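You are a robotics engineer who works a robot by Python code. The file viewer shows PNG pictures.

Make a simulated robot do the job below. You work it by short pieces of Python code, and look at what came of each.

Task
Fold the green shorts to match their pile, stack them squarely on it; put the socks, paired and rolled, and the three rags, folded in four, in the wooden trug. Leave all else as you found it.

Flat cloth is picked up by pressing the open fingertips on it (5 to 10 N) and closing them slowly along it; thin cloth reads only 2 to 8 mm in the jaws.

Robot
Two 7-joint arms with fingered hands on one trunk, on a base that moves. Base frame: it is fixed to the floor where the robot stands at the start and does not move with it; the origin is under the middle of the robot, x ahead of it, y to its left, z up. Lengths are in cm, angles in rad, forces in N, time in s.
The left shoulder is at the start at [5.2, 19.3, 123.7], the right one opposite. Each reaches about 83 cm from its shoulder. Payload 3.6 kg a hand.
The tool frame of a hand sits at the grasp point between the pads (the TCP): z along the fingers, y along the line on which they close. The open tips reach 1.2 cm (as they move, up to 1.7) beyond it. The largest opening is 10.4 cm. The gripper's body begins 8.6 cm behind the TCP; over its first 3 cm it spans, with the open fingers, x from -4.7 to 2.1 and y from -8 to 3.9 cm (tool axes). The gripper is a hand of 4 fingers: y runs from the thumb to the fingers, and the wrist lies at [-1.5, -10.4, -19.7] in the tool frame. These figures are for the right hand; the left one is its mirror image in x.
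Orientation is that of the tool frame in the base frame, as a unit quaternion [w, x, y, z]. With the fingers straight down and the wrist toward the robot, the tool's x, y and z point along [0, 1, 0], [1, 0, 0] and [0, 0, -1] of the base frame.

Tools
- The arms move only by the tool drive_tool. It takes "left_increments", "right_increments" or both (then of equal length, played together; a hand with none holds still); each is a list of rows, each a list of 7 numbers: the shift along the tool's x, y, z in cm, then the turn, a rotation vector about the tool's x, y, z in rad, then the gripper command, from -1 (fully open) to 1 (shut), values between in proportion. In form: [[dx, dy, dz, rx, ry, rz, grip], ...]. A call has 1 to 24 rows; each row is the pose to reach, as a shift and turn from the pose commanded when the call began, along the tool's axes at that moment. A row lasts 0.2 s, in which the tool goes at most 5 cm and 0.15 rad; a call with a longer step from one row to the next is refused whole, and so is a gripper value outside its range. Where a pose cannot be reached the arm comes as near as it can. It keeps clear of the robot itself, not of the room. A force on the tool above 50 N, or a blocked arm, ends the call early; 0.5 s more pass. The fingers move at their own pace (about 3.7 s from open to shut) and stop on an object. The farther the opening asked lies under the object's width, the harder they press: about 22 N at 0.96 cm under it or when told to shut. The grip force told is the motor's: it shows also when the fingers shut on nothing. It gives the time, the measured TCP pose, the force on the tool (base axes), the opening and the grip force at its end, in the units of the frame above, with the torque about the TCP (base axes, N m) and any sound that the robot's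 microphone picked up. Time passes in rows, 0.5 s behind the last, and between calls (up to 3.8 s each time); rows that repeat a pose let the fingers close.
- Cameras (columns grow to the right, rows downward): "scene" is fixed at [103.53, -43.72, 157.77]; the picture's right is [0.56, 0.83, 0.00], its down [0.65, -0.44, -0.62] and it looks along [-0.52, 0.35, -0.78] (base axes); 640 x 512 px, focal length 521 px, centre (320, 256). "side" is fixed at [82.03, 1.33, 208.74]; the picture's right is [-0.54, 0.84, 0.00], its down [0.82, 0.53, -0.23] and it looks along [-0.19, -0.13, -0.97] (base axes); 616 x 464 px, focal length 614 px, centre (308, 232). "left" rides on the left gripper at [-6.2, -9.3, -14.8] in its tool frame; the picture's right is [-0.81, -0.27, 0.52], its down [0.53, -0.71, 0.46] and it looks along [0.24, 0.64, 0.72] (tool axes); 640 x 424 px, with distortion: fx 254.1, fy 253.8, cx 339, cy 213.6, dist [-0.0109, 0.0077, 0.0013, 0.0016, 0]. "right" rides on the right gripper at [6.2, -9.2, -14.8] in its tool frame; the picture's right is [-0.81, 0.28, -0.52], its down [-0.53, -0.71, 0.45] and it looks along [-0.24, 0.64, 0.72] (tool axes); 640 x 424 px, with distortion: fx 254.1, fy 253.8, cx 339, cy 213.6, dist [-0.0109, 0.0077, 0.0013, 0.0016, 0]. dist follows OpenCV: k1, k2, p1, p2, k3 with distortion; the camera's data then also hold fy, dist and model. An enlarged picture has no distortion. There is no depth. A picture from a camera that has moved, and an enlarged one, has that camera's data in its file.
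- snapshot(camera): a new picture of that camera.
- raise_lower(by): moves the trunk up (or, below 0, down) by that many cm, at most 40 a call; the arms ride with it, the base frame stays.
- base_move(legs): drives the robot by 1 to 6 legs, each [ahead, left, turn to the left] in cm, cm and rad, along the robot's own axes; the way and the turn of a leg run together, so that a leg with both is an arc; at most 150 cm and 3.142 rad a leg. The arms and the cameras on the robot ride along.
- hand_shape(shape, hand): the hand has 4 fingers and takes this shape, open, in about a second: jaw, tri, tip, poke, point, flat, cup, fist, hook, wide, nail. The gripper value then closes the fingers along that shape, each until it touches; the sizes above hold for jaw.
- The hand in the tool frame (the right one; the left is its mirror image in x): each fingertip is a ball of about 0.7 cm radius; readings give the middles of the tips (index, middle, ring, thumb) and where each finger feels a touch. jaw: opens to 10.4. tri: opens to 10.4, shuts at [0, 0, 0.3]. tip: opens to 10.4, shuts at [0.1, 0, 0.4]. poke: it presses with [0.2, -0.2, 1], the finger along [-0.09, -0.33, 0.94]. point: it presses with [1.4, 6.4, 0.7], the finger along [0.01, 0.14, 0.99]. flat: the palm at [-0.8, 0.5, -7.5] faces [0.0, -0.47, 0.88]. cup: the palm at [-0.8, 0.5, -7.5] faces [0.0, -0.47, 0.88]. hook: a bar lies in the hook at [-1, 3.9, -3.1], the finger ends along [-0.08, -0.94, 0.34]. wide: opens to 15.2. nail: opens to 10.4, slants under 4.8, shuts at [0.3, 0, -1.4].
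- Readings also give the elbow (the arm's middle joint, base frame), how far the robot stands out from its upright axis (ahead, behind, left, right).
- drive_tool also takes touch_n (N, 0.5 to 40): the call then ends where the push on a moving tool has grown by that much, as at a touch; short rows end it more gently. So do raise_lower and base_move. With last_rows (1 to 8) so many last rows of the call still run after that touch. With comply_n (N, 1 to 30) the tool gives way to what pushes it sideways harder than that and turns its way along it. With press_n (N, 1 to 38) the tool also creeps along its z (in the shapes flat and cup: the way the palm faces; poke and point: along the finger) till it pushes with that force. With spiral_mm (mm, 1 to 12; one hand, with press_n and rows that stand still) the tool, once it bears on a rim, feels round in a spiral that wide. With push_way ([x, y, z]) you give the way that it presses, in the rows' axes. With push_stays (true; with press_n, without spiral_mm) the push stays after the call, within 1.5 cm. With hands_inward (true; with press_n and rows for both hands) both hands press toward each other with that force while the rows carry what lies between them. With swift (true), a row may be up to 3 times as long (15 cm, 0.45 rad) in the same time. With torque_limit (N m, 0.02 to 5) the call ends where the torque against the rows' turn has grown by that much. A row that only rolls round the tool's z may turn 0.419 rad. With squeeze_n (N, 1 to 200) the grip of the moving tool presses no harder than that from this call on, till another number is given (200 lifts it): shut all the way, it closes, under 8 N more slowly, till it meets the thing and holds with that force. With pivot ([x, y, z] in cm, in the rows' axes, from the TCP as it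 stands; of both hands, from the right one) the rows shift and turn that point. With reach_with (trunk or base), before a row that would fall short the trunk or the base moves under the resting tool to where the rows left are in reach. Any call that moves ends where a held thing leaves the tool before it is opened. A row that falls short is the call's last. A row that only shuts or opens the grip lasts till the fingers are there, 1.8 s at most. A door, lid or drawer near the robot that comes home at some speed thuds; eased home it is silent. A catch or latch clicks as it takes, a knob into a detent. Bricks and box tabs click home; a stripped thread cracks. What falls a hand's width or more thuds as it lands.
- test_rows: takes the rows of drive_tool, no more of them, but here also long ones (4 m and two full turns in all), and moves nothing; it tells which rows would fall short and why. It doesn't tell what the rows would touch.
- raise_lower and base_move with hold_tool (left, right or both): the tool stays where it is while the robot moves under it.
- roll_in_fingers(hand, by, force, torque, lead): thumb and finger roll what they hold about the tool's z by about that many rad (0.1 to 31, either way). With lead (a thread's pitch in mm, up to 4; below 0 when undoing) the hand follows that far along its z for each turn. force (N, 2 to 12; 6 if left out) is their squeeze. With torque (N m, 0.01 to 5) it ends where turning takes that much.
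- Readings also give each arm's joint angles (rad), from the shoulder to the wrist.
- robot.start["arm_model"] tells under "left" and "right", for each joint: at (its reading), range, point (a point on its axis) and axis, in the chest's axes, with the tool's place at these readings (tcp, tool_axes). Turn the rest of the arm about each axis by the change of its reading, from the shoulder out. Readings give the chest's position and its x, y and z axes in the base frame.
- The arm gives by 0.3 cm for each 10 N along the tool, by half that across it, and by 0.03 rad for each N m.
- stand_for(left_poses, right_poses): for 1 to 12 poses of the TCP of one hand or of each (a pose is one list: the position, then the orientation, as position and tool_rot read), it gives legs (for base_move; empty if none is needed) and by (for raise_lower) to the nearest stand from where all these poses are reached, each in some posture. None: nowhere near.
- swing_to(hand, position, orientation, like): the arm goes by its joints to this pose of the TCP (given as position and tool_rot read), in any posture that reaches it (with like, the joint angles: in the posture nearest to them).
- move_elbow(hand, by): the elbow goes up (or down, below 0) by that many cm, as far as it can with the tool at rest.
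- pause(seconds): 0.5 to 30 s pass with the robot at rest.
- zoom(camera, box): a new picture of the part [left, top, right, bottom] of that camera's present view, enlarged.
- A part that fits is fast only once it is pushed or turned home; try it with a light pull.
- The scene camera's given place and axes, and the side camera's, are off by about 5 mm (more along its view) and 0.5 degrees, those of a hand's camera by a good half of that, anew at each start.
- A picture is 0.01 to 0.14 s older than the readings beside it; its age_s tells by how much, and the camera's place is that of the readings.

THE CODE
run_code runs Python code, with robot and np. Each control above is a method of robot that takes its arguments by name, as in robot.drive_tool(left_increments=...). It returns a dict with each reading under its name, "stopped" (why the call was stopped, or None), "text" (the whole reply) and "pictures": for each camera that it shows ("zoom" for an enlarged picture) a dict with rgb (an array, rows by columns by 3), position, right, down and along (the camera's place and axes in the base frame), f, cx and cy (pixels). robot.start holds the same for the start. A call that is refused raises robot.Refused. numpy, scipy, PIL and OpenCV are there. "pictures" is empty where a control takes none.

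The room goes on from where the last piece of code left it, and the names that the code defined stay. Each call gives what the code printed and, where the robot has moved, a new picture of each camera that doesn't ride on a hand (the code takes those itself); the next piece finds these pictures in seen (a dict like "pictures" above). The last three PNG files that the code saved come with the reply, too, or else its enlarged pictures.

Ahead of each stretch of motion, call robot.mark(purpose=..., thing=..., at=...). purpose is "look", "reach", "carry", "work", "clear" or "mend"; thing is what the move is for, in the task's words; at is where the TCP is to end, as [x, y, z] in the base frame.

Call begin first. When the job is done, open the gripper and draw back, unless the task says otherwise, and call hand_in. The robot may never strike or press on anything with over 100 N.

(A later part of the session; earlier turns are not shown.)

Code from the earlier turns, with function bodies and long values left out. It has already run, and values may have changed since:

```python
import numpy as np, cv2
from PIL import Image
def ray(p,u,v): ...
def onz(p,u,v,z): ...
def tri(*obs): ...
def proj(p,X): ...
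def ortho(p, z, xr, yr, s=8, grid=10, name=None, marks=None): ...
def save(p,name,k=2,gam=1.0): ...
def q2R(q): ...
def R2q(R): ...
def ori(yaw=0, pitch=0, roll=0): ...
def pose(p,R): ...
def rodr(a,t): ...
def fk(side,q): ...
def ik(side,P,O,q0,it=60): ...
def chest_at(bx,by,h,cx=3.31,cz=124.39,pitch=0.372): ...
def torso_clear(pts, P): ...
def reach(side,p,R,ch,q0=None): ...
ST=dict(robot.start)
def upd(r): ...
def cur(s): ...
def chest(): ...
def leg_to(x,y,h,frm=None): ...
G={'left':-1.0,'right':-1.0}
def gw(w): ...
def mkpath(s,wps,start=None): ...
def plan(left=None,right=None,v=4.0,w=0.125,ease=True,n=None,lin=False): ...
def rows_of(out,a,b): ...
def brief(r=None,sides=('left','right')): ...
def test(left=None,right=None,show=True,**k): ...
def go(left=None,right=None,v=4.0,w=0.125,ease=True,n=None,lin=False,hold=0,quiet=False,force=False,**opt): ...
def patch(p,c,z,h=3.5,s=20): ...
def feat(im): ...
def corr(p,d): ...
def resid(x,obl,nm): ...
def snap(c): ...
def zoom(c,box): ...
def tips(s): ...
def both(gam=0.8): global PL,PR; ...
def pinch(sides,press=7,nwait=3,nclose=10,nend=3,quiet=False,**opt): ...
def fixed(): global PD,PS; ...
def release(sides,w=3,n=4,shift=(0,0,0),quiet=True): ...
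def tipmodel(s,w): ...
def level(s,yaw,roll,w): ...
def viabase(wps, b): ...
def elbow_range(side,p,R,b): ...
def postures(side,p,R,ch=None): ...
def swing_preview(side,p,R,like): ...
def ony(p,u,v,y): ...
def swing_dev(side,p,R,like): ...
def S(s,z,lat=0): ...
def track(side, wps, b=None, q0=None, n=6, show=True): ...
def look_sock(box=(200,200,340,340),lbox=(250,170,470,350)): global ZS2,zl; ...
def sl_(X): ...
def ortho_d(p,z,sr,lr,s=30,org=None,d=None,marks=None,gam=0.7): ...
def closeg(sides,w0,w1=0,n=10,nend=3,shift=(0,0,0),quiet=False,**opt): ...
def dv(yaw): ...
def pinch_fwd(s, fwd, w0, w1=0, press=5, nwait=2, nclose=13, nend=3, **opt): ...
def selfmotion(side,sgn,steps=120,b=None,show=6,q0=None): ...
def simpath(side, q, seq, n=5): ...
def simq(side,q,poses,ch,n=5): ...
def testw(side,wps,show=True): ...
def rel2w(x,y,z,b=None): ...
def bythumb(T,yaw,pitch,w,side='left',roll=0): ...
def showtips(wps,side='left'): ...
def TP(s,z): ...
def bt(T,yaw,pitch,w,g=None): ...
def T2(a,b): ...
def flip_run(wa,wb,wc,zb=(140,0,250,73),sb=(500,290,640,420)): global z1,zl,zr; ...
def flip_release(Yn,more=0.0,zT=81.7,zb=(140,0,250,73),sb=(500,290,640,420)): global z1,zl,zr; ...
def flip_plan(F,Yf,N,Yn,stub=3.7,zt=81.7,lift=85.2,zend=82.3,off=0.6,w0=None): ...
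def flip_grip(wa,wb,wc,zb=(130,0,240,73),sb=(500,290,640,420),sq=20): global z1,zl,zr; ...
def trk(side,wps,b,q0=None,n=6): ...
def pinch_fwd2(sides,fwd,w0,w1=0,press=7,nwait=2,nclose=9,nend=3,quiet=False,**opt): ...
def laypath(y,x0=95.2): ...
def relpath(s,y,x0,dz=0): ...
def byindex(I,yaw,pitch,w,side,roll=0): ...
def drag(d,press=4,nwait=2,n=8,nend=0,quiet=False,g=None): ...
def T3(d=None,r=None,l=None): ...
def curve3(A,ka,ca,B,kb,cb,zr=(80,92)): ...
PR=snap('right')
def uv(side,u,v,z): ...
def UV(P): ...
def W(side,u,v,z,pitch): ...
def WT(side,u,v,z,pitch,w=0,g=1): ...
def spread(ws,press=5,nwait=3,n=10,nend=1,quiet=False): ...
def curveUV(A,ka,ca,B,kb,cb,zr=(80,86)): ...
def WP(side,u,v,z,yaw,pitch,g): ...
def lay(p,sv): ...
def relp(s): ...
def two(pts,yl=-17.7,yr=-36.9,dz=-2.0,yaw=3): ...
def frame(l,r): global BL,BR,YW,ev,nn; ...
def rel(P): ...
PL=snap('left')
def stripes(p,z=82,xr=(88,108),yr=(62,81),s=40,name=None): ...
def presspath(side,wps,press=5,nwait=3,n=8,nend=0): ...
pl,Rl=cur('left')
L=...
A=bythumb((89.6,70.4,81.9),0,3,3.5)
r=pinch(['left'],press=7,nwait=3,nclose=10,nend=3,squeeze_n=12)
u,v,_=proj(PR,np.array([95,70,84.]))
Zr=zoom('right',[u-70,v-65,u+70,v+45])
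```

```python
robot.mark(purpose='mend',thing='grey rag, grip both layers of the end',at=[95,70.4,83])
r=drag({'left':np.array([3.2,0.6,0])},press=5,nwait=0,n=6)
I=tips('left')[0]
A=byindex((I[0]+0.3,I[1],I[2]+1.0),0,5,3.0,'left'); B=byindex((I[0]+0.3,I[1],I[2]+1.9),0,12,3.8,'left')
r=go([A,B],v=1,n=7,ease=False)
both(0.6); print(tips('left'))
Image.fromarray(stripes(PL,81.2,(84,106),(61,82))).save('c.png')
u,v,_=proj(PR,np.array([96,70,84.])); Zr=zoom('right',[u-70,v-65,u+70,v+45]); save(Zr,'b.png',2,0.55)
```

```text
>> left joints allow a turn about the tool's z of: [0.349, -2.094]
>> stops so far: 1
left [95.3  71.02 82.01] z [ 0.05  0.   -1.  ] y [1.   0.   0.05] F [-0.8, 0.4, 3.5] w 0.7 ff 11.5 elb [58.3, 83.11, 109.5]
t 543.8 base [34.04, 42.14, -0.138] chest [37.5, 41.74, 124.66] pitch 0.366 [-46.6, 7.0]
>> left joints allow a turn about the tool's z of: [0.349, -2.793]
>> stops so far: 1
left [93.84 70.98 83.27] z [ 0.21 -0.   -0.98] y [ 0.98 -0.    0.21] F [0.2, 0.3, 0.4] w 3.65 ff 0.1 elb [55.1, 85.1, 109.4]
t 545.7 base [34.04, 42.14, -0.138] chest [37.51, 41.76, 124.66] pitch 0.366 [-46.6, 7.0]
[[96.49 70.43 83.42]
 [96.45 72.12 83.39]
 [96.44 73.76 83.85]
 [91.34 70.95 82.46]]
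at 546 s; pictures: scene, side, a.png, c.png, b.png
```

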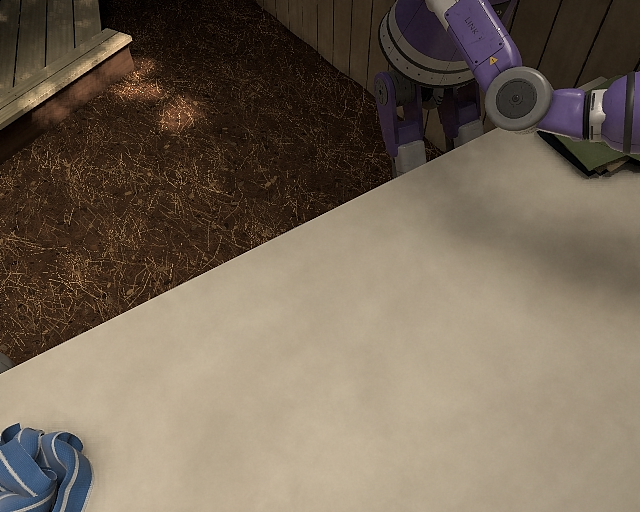

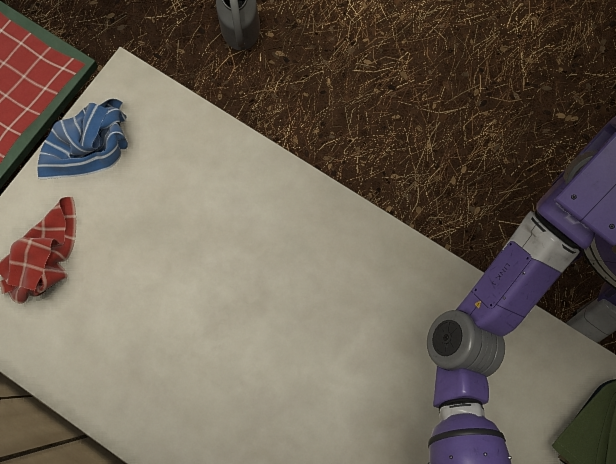

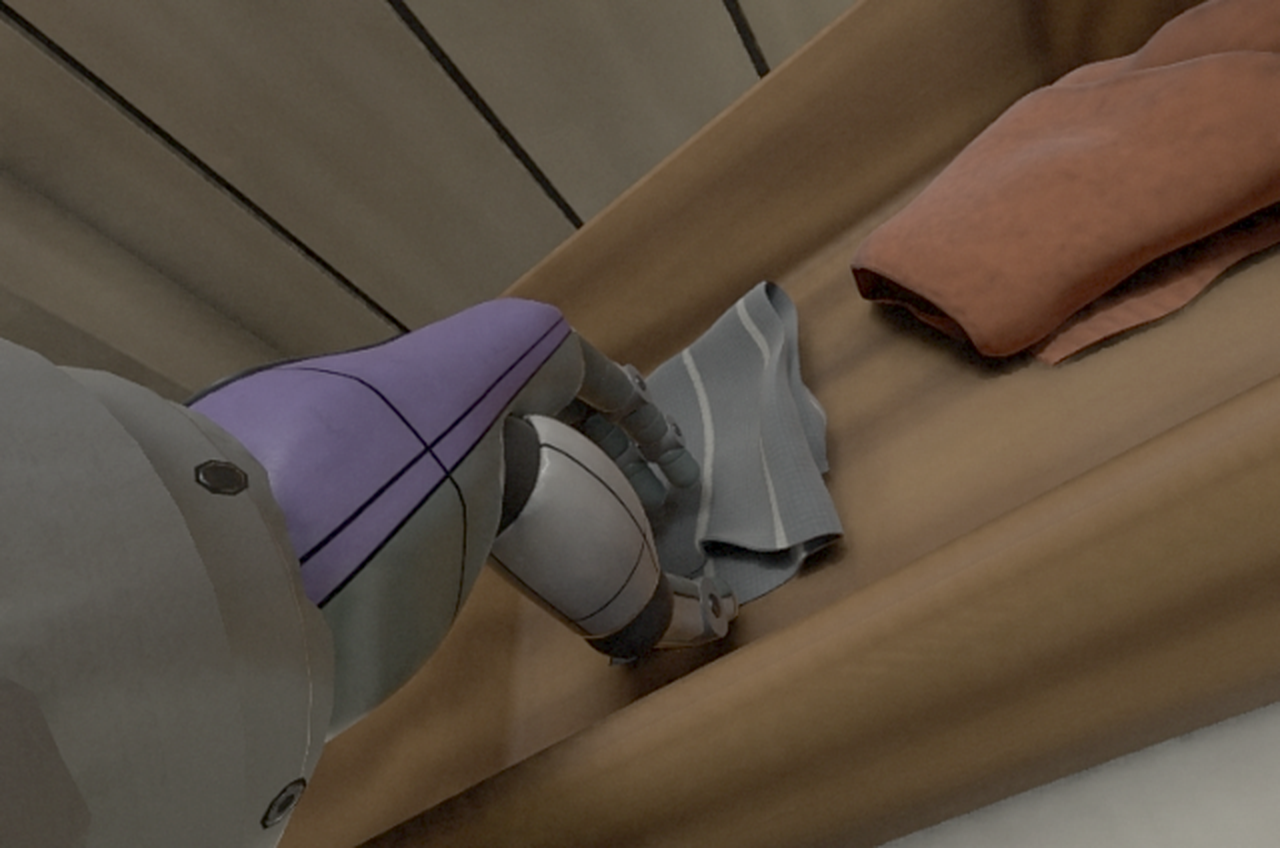

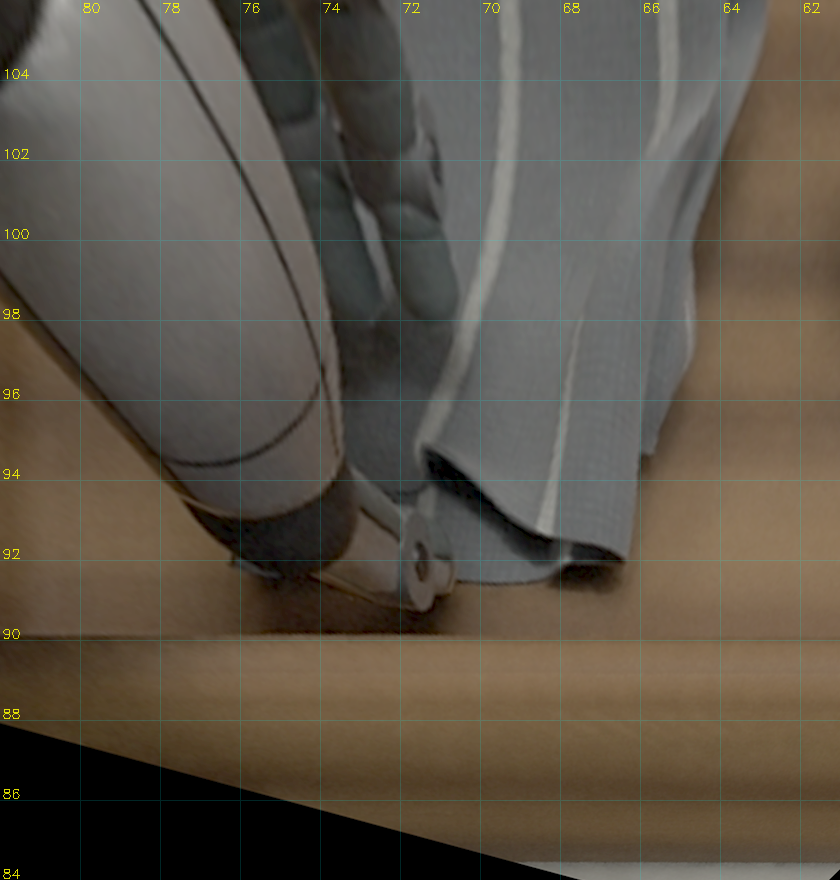

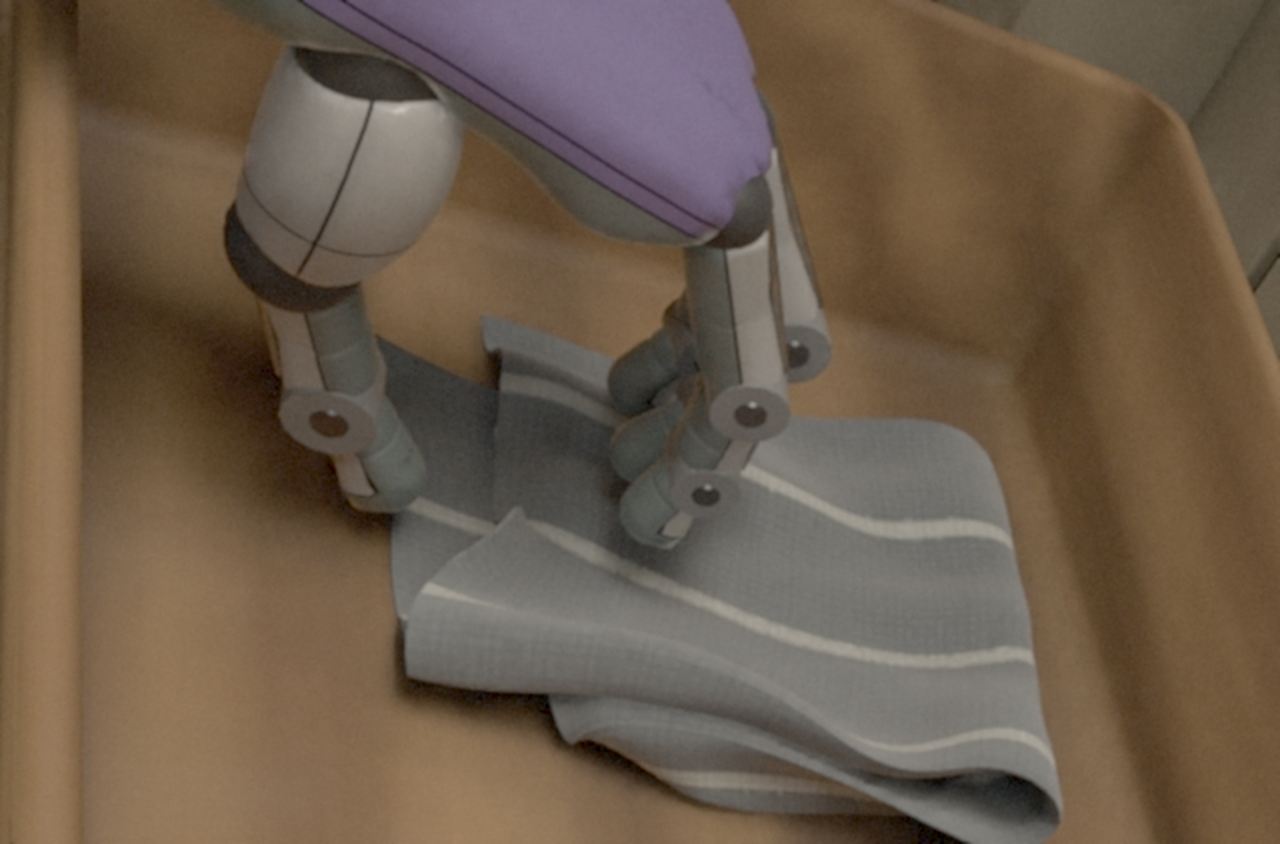

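```python
pl,Rl=cur('left')
u,v,_=proj(PR,pl+[-5,0,8]); Zr=zoom('right',[u-90,max(v-75,0),u+90,v+75])
im=np.ascontiguousarray((255*(Zr['rgb']/255.)**0.55).astype('u1')); im=cv2.resize(im,None,fx=2,fy=2,interpolation=cv2.INTER_CUBIC)
for yy in range(-16,7,2):
    for zz in range(-20,1,2):
        a,b,_=proj(Zr,pl+Rl.apply([1.0,yy,zz])); cv2.circle(im,(int(2*a),int(2*b)),2,(0,255,255),-1)
        if yy%4==0 and zz%4==0: cv2.putText(im,f'{yy},{zz}',(int(2*a)+3,int(2*b)-3),0,0.4,(255,255,0),1)
a,b,_=proj(Zr,np.array([85.3,72,90.])); cv2.circle(im,(int(2*a),int(2*b)),5,(255,0,0),-1)
Image.fromarray(im).save('a.png')
```

```text
at 546 s; pictures: a.png
```

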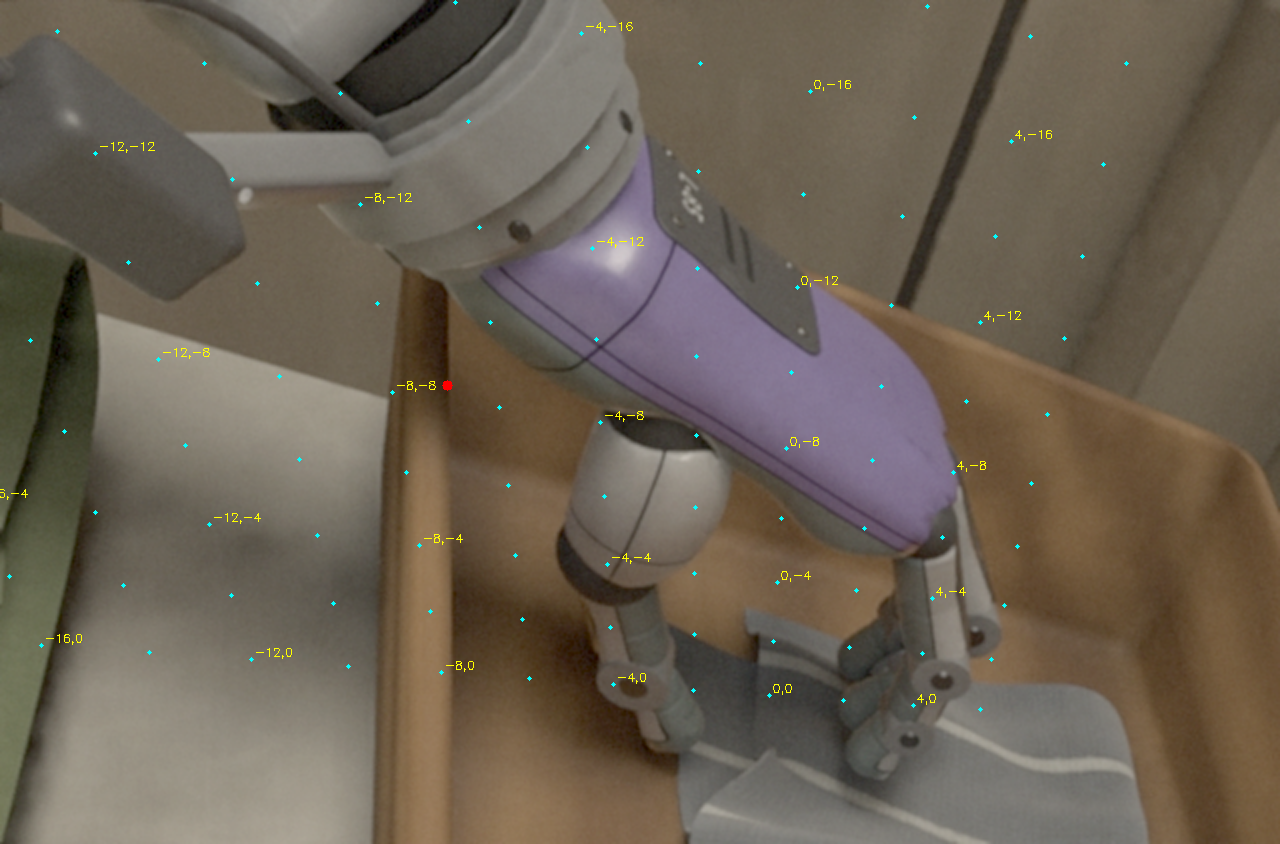

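```python
def pinchpath(side,wps,press=7,nwait=3,n=10,nend=3,**opt):
    out=plan(**{side:wps},n=n,ease=False,lin=True); rows=out[side][0].tolist()
    rows=[[0,0,0,0,0,0,G[side]]]*nwait+rows+[rows[-1]]*nend
    r=upd(robot.drive_tool(**{side+'_increments':rows},press_n=press,**opt)); G[side]=rows[-1][6]; brief(r,(side,)); return r
A=byindex((96.5,70.5,82.35),0,7.5,3.2,'left')
go([A],v=0.8,quiet=True); I=tips('left')[0]; print(tips('left'))
wps=[byindex(I+[0.2,0,0],0,9,2.1,'left'),byindex(I+[0.4,0,-0.03],0,11.5,1.0,'left'),byindex(I+[0.6,0,-0.06],0,13,0,'left')]
r=pinchpath('left',wps,press=8,nwait=4,n=10,nend=3)
both(0.6); print(tips('left'),ST['left_fingertips'])
u,v,_=proj(PR,np.array([96,70,84.])); Zr=zoom('right',[u-70,v-65,u+70,v+45]); save(Zr,'b.png',2,0.55)
```

```text
[[96.26 70.58 82.27]
 [96.5  72.29 82.3 ]
 [96.36 73.92 82.69]
 [91.9  71.11 81.81]]
>> left_mean force: [-1.26, 0.71, 7.15]
>> right_mean force: [0.32, -0.18, -0.36]
>> left joints allow a turn about the tool's z of: [0.349, -2.269]
>> stops so far: 1
left [96.18 71.15 81.84] z [ 0.23 -0.01 -0.97] y [ 0.97 -0.    0.23] F [-1.0, 0.4, 7.1] w 1.1 ff 12.3 elb [56.3, 83.4, 108.0]
t 550.0 base [34.04, 42.14, -0.138] chest [37.44, 41.72, 124.66] pitch 0.366 [-46.6, 7.0]
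[[97.09 70.62 81.77]
 [97.27 72.27 81.8 ]
 [96.86 73.82 81.94]
 [95.58 71.15 81.68]] [[-0.53, 0.87, 0.28], [1.12, 1.05, 0.28], [2.67, 0.68, 0.03], [0.0, -0.62, 0.02]]
at 550 s; pictures: scene, side, a.png, b.png
```

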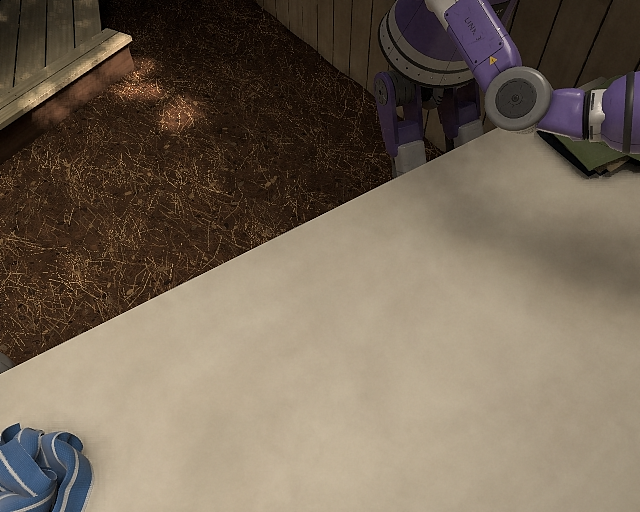

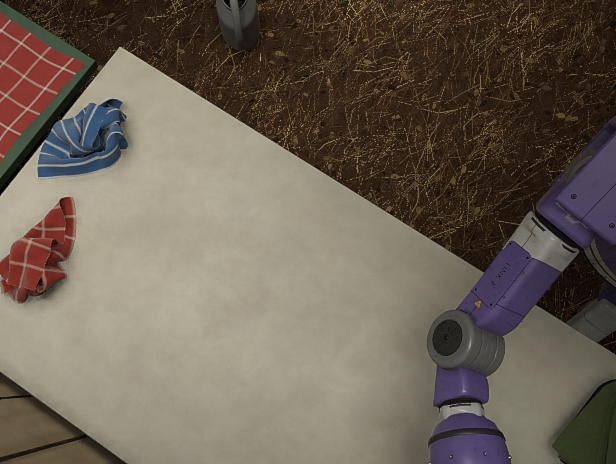

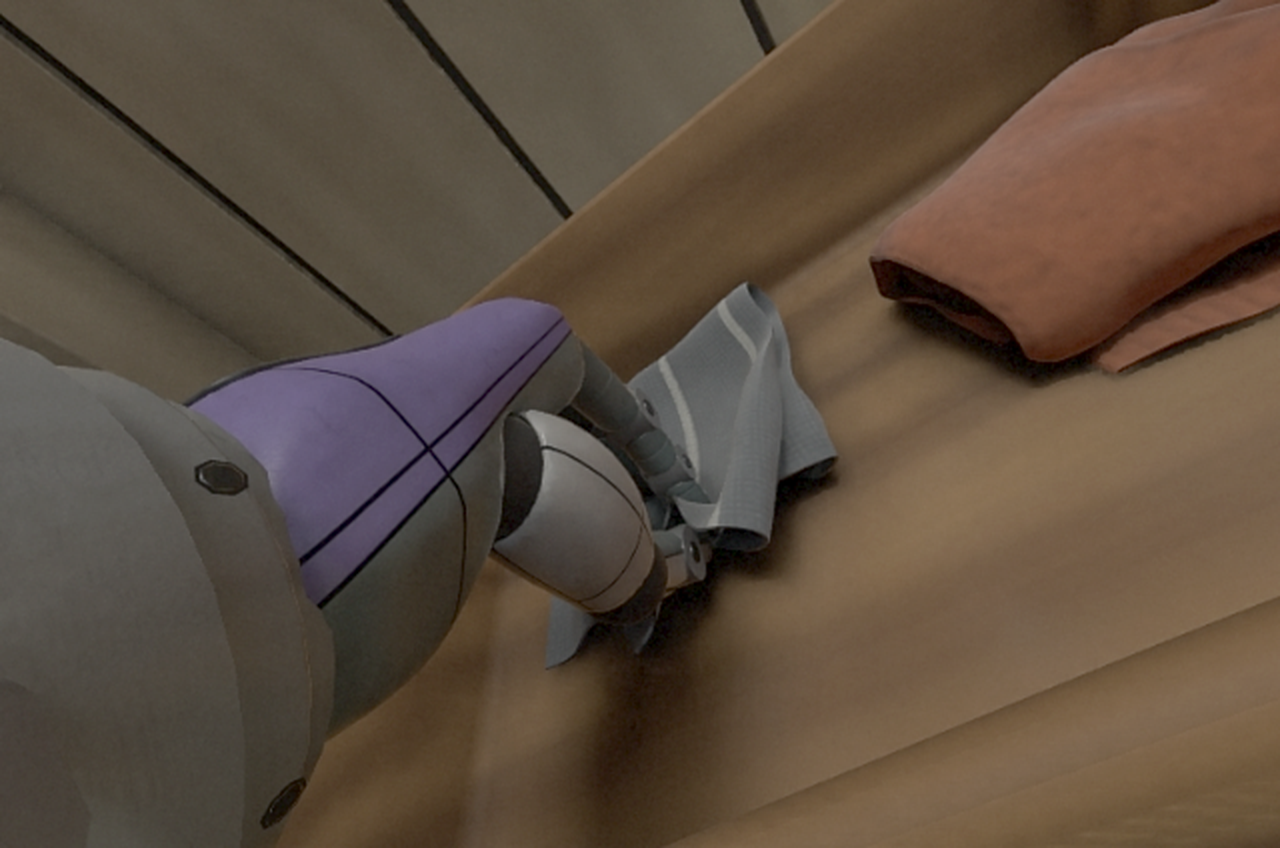

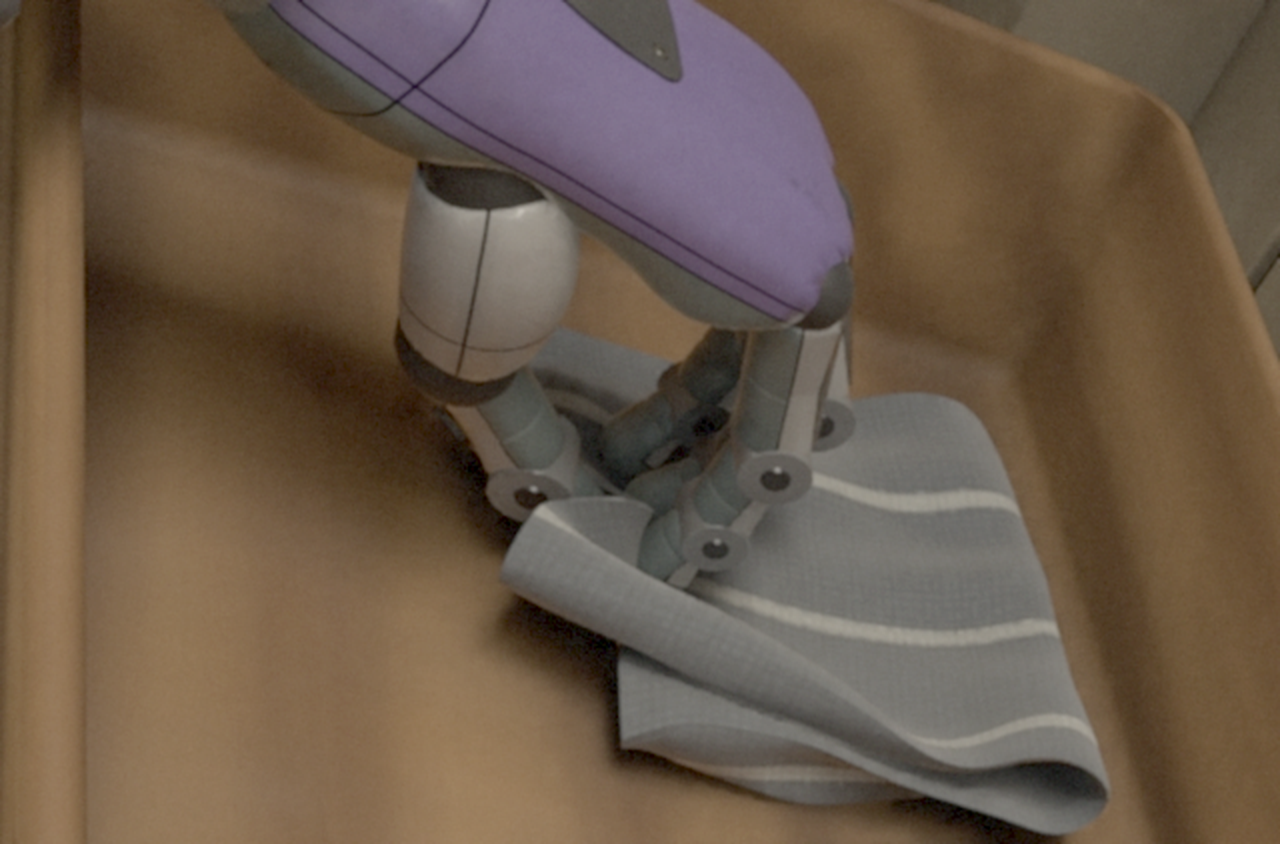

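```python
pl,Rl=cur('left')
L=[(pl+[0.2,0,2],ori(0,11),1),(np.array([98,71.2,91.]),ori(0,3),1)]
robot.mark(purpose='mend',thing='grey rag, open the second fold',at=[96,71,108])
r=go(L,v=1.8)
both(0.6)
u,v,_=proj(PR,np.array([98,70,86.])); Zr=zoom('right',[u-70,v-65,u+70,v+45]); save(Zr,'b.png',2,0.55)
```

```text
>> left joints allow a turn about the tool's z of: [1.396, -1.92]
>> stops so far: 1
left [98.04 71.21 90.58] z [ 0.05  0.   -1.  ] y [1.   0.01 0.05] F [0.1, 0.4, 0.1] w 0.67 ff 12.4 elb [59.9, 83.5, 112.1]
t 551.8 base [34.04, 42.14, -0.138] chest [37.51, 41.76, 124.66] pitch 0.366 [-46.6, 7.0]
at 552 s; pictures: scene, side, a.png, b.png
```

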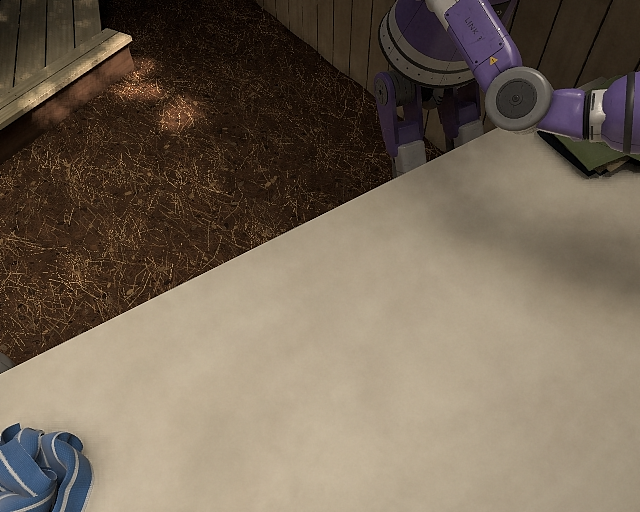

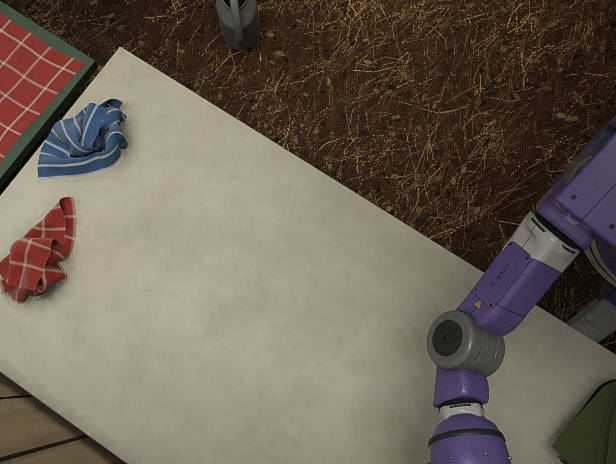

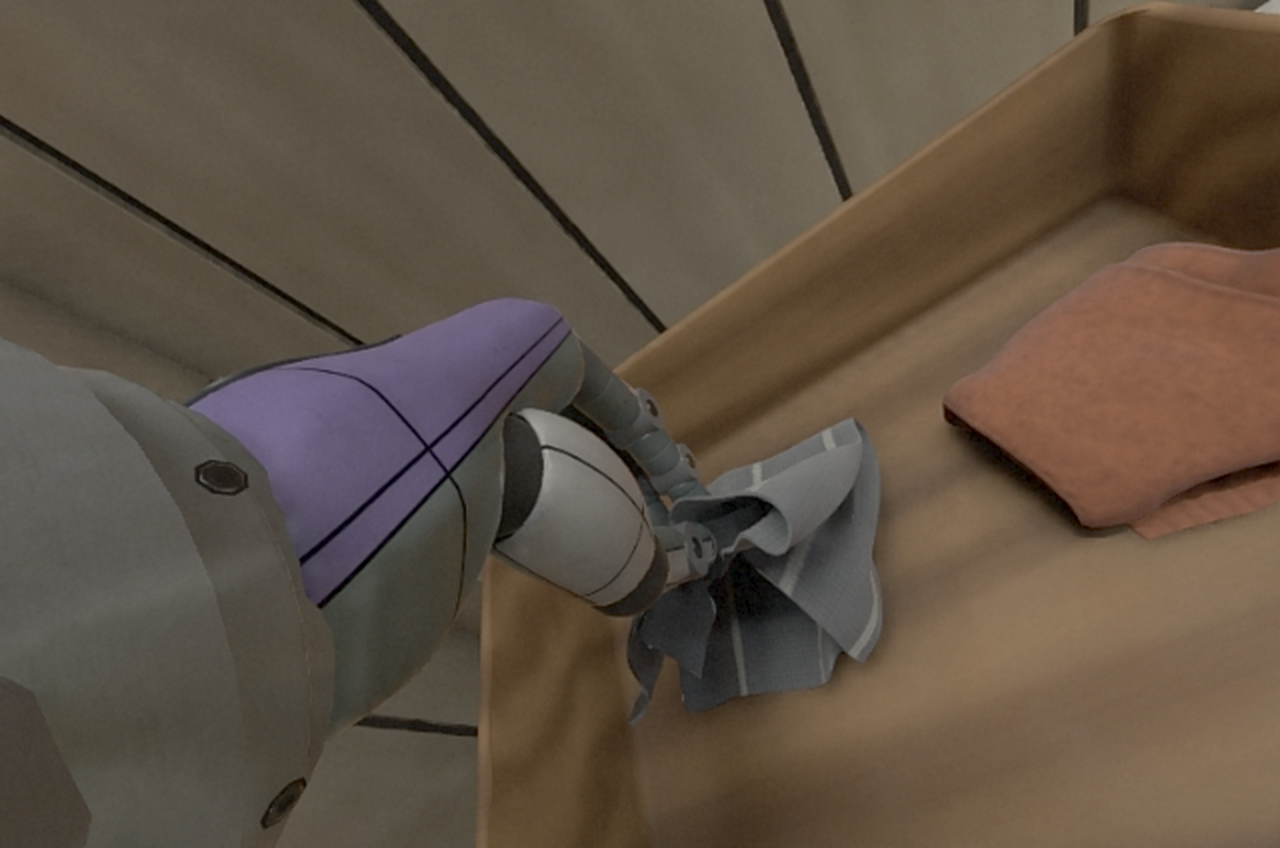

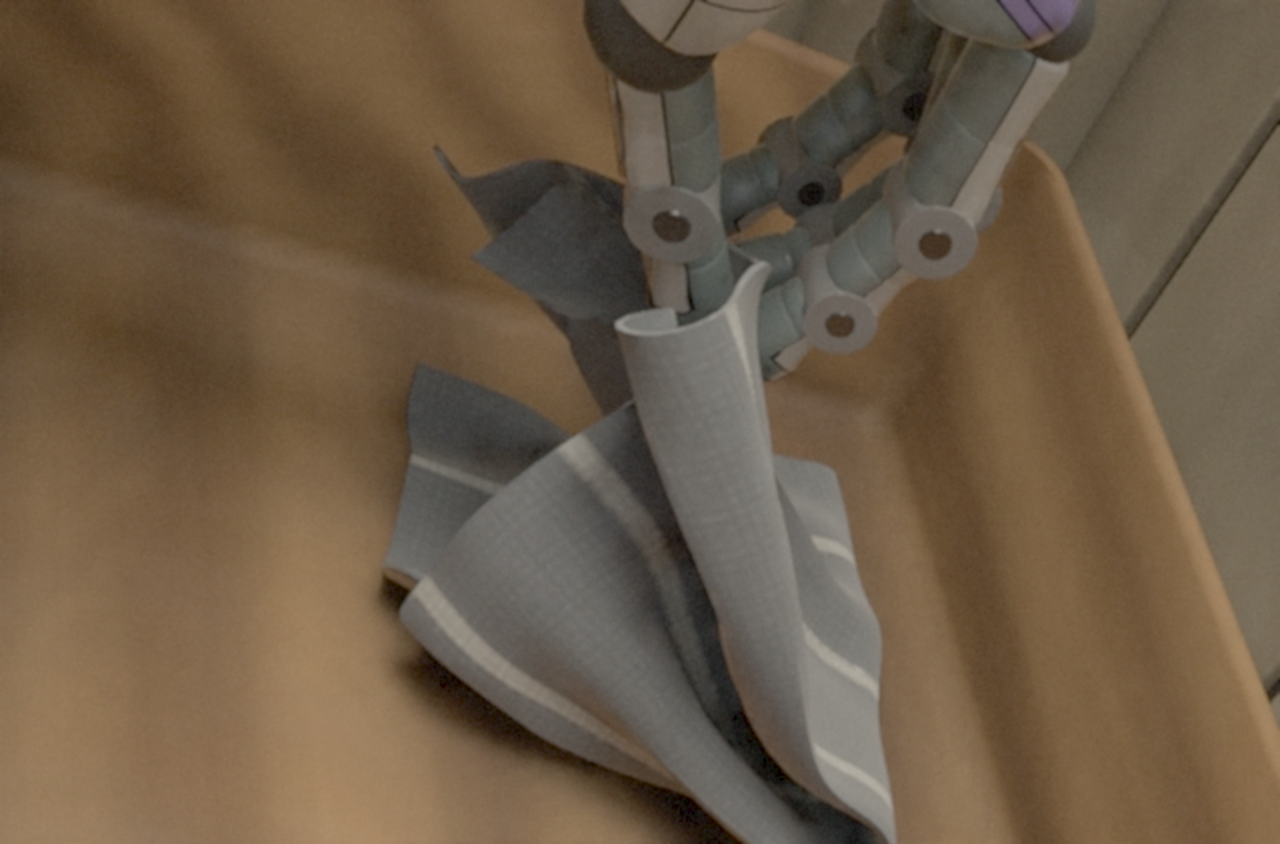

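```python
L=[(np.array([97,71,100.]),ori(0,3),1),(np.array([95,70,110.]),ori(0,6),1)]
r=go(L,v=3)
both(0.6)
u,v,_=proj(PR,np.array([95,70,100.])); print(u,v); Zr=zoom('right',[u-110,max(0,v-90),u+110,max(0,v-90)+190]); save(Zr,'b.png',2,0.55)
```

```text
>> left joints allow a turn about the tool's z of: [1.92, -2.618]
>> stops so far: 1
left [ 95.06  69.96 110.04] z [ 0.1  0.  -1. ] y [ 1.  -0.   0.1] F [0.6, 0.7, 0.1] w 0.47 ff 12.5 elb [59.7, 85.8, 118.6]
t 554.1 base [34.04, 42.14, -0.138] chest [37.5, 41.76, 124.68] pitch 0.366 [-46.6, 7.0]
291.06281837745973 49.269153838344806
at 556 s; pictures: scene, side, a.png, b.png
```

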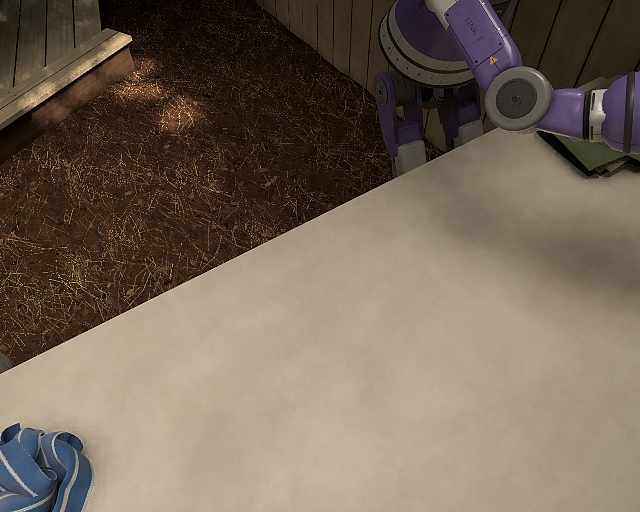

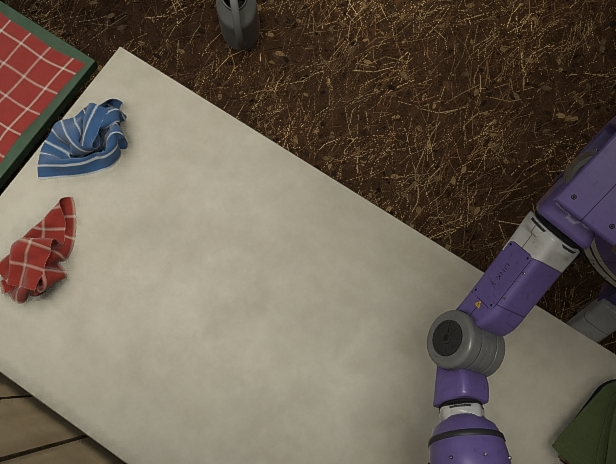

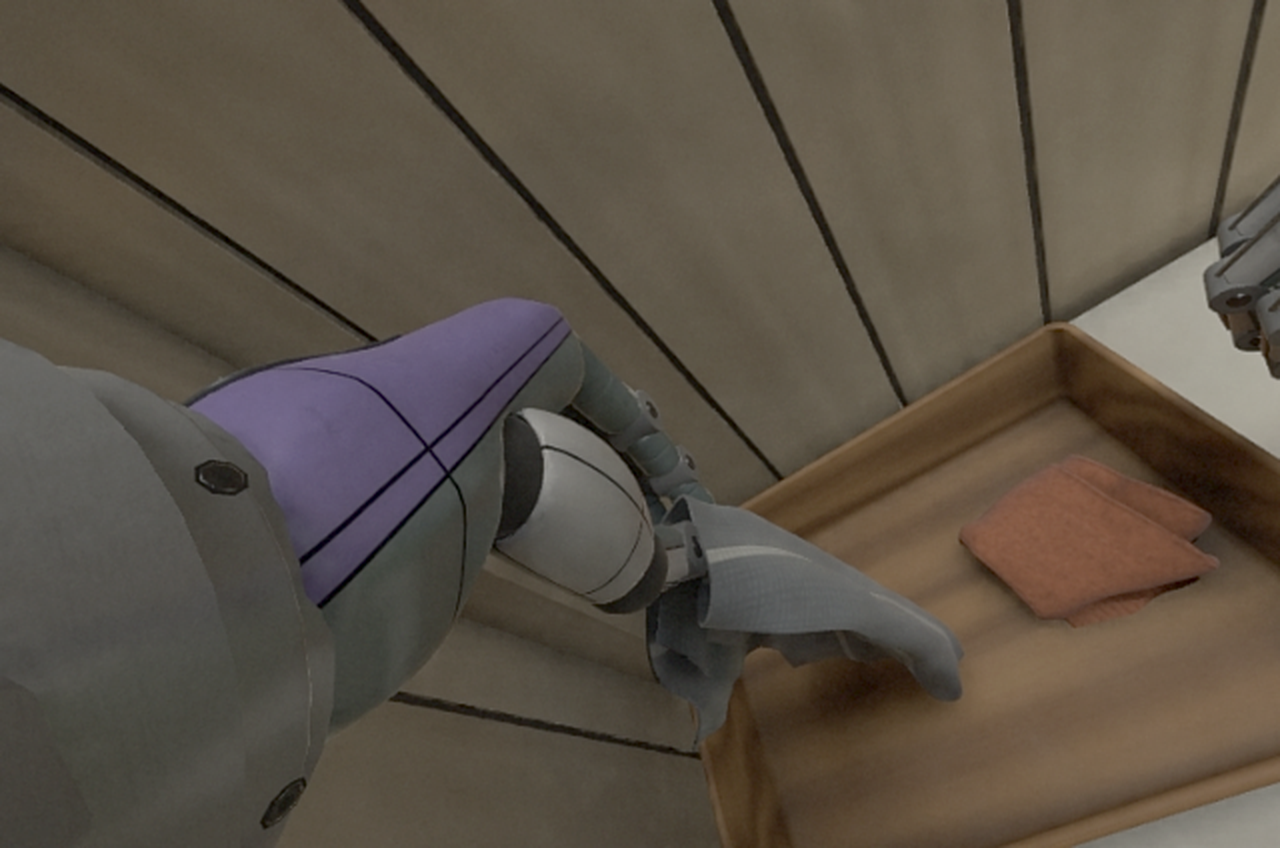

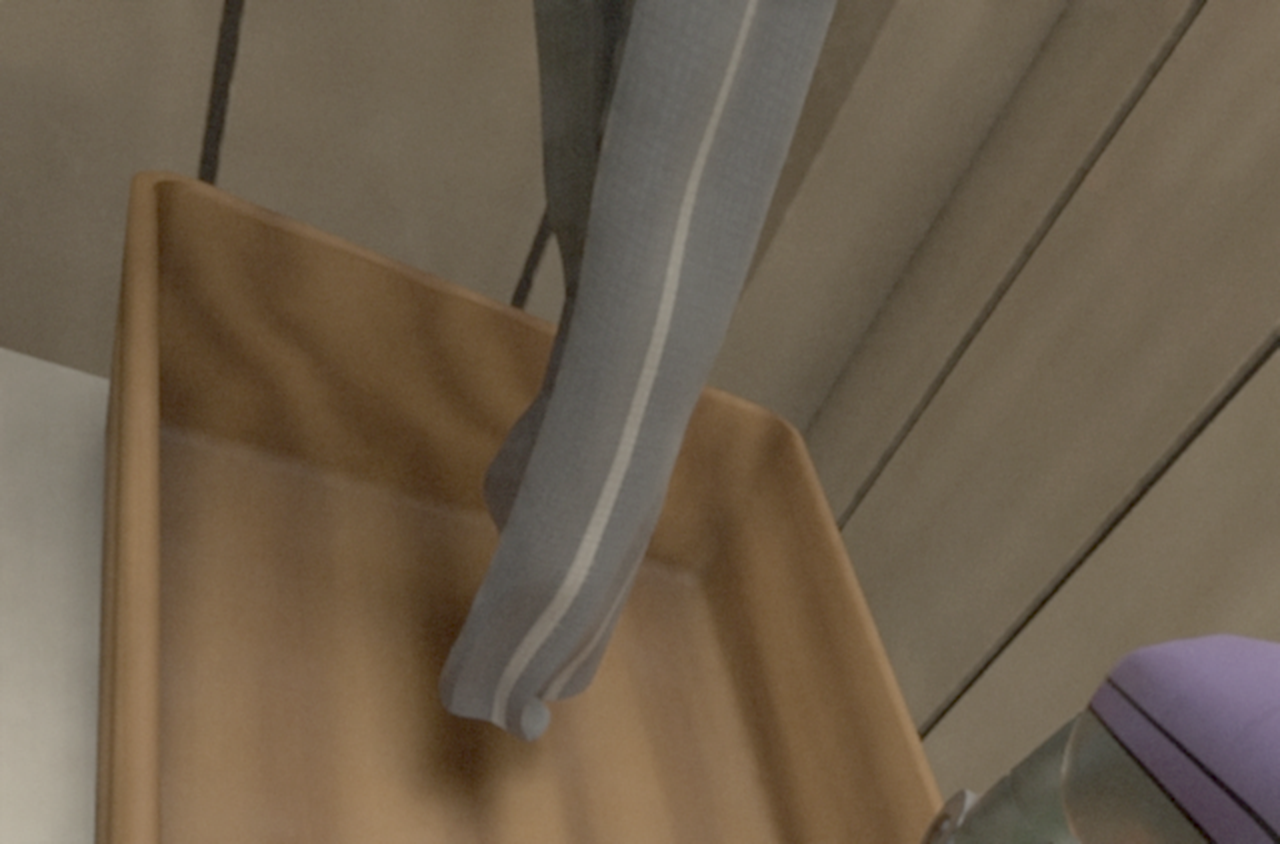

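```python
L=[(np.array([93.5,67,117.5]),ori(-5,8),1),(np.array([85,49,117.5]),ori(-40,5),1),(np.array([77,41,111]),ori(-70,0),1)]
Rw=[(np.array([90,33,100.]),ori(55,5),gw(3.2)),(np.array([83,10,101.]),ori(55,8),gw(3.2)),(np.array([76,-8,99.]),ori(55,12),gw(3.2))]
track('left',L+[(np.array([76,38,104]),ori(-70,-5),1),(np.array([76,24,92]),ori(-70,-8),1),(np.array([76,11,82.5]),ori(-70,-10),1)]); track('right',Rw)
print(test(L,Rw))
```

```text
[ 94.  67. 118.] err 0.0 [ 1.58  1.1  -0.71  1.83  1.06 -1.49  0.59] elb [ 61.  85. 120.] marg 0.52
[ 85.  49. 118.] err 0.0 [ 1.64  0.85 -0.76  2.02  1.28 -1.53  0.45] elb [ 67.  79. 120.] marg 0.47
[ 77  41 111] err 0.0 [ 1.55  0.7  -0.86  2.11  1.41 -1.47  0.18] elb [ 68.  75. 116.] marg 0.4
[ 76  38 104] err 0.0 [ 1.47  0.61 -1.    2.09  1.23 -1.45  0.22] elb [ 69.  73. 113.] marg 0.42
[76 24 92] err 0.0 [ 1.38  0.18 -1.26  1.65  0.91 -1.29  0.24] elb [ 69.  60. 108.] marg 0.58
[76. 11. 82.] err 0.0 [ 1.34 -0.34 -1.35  0.8   0.86 -0.99  0.04] elb [ 64.  44. 109.] marg 0.06
[ 90.  33. 100.] err 0.0 [ 1.27  0.33 -0.65  1.5   1.08 -1.38 -0.39] elb [ 60.  11. 107.] marg 0.63
[ 83.  10. 101.] err 0.0 [ 1.05  0.8  -0.3   1.55  1.5  -1.47 -0.78] elb [ 50.  -1. 108.] marg 0.54
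[76. -8. 99.] err 0.0 [ 0.97  1.   -0.11  1.09  1.73 -1.63 -1.32] elb [ 45.  -5. 111.] marg 0.38
N 16 | every row is in reach
True
at 558 s; pictures: scene, side
```

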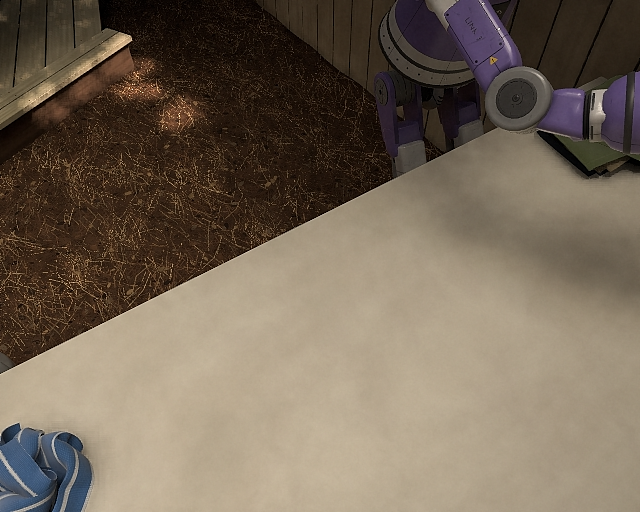

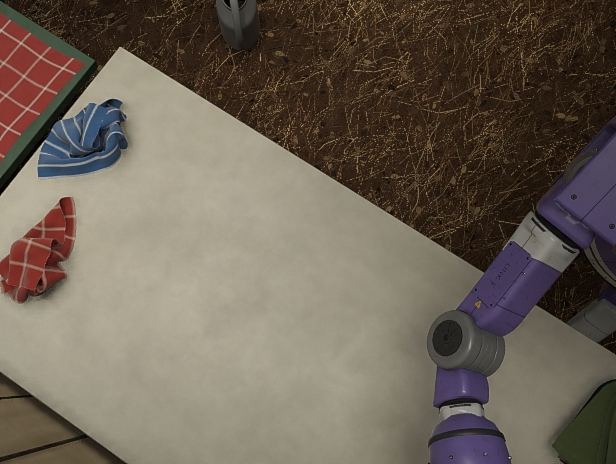

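```python
L=[(np.array([93.5,67,117.5]),ori(-8,8),1),(np.array([84.5,54,117.5]),ori(-60,5),1)]
Rw=[(np.array([90,30,100.]),ori(52,6),gw(3.2)),(np.array([79,2,99.]),ori(45,12),gw(3.2))]
robot.mark(purpose='mend',thing='grey rag, carry the strip to the table',at=[83.5,20,117.5])
r=go(L,Rw,v=3.5,quiet=True)
r=upd(robot.base_move(legs=[leg_to(33.2,8,-0.14)])); brief(r)
both(0.7); fixed()
pl,Rl=cur('left')
u,v,_=proj(PS,pl+[0,0,-13]); print(u,v)
u,v,_=proj(PR,pl+[0,0,-13]); print(u,v)
```

```text
>> stops so far: 1
left [ 83.48  19.82 117.4 ] z [ 0.05 -0.08 -1.  ] y [ 0.49 -0.87  0.09] F [0.2, 1.0, -0.2] w 0.47 ff 12.0 elb [63.1, 48.6, 119.3]
right [ 77.75 -32.25  99.  ] z [ 0.15  0.14 -0.98] y [0.69 0.69 0.21] F [0.3, -0.1, -0.2] w 3.24 ff 0.0 elb [41.3, -37.81, 108.0]
t 564.8 base [33.14, 8.24, -0.148] chest [36.44, 7.96, 124.61] pitch 0.367 [-46.6, 7.0]
611.7766826161226 199.54928250341595
228.7807061263484 -60.45151856240162
at 566 s; pictures: scene, side, a.png, b.png
```

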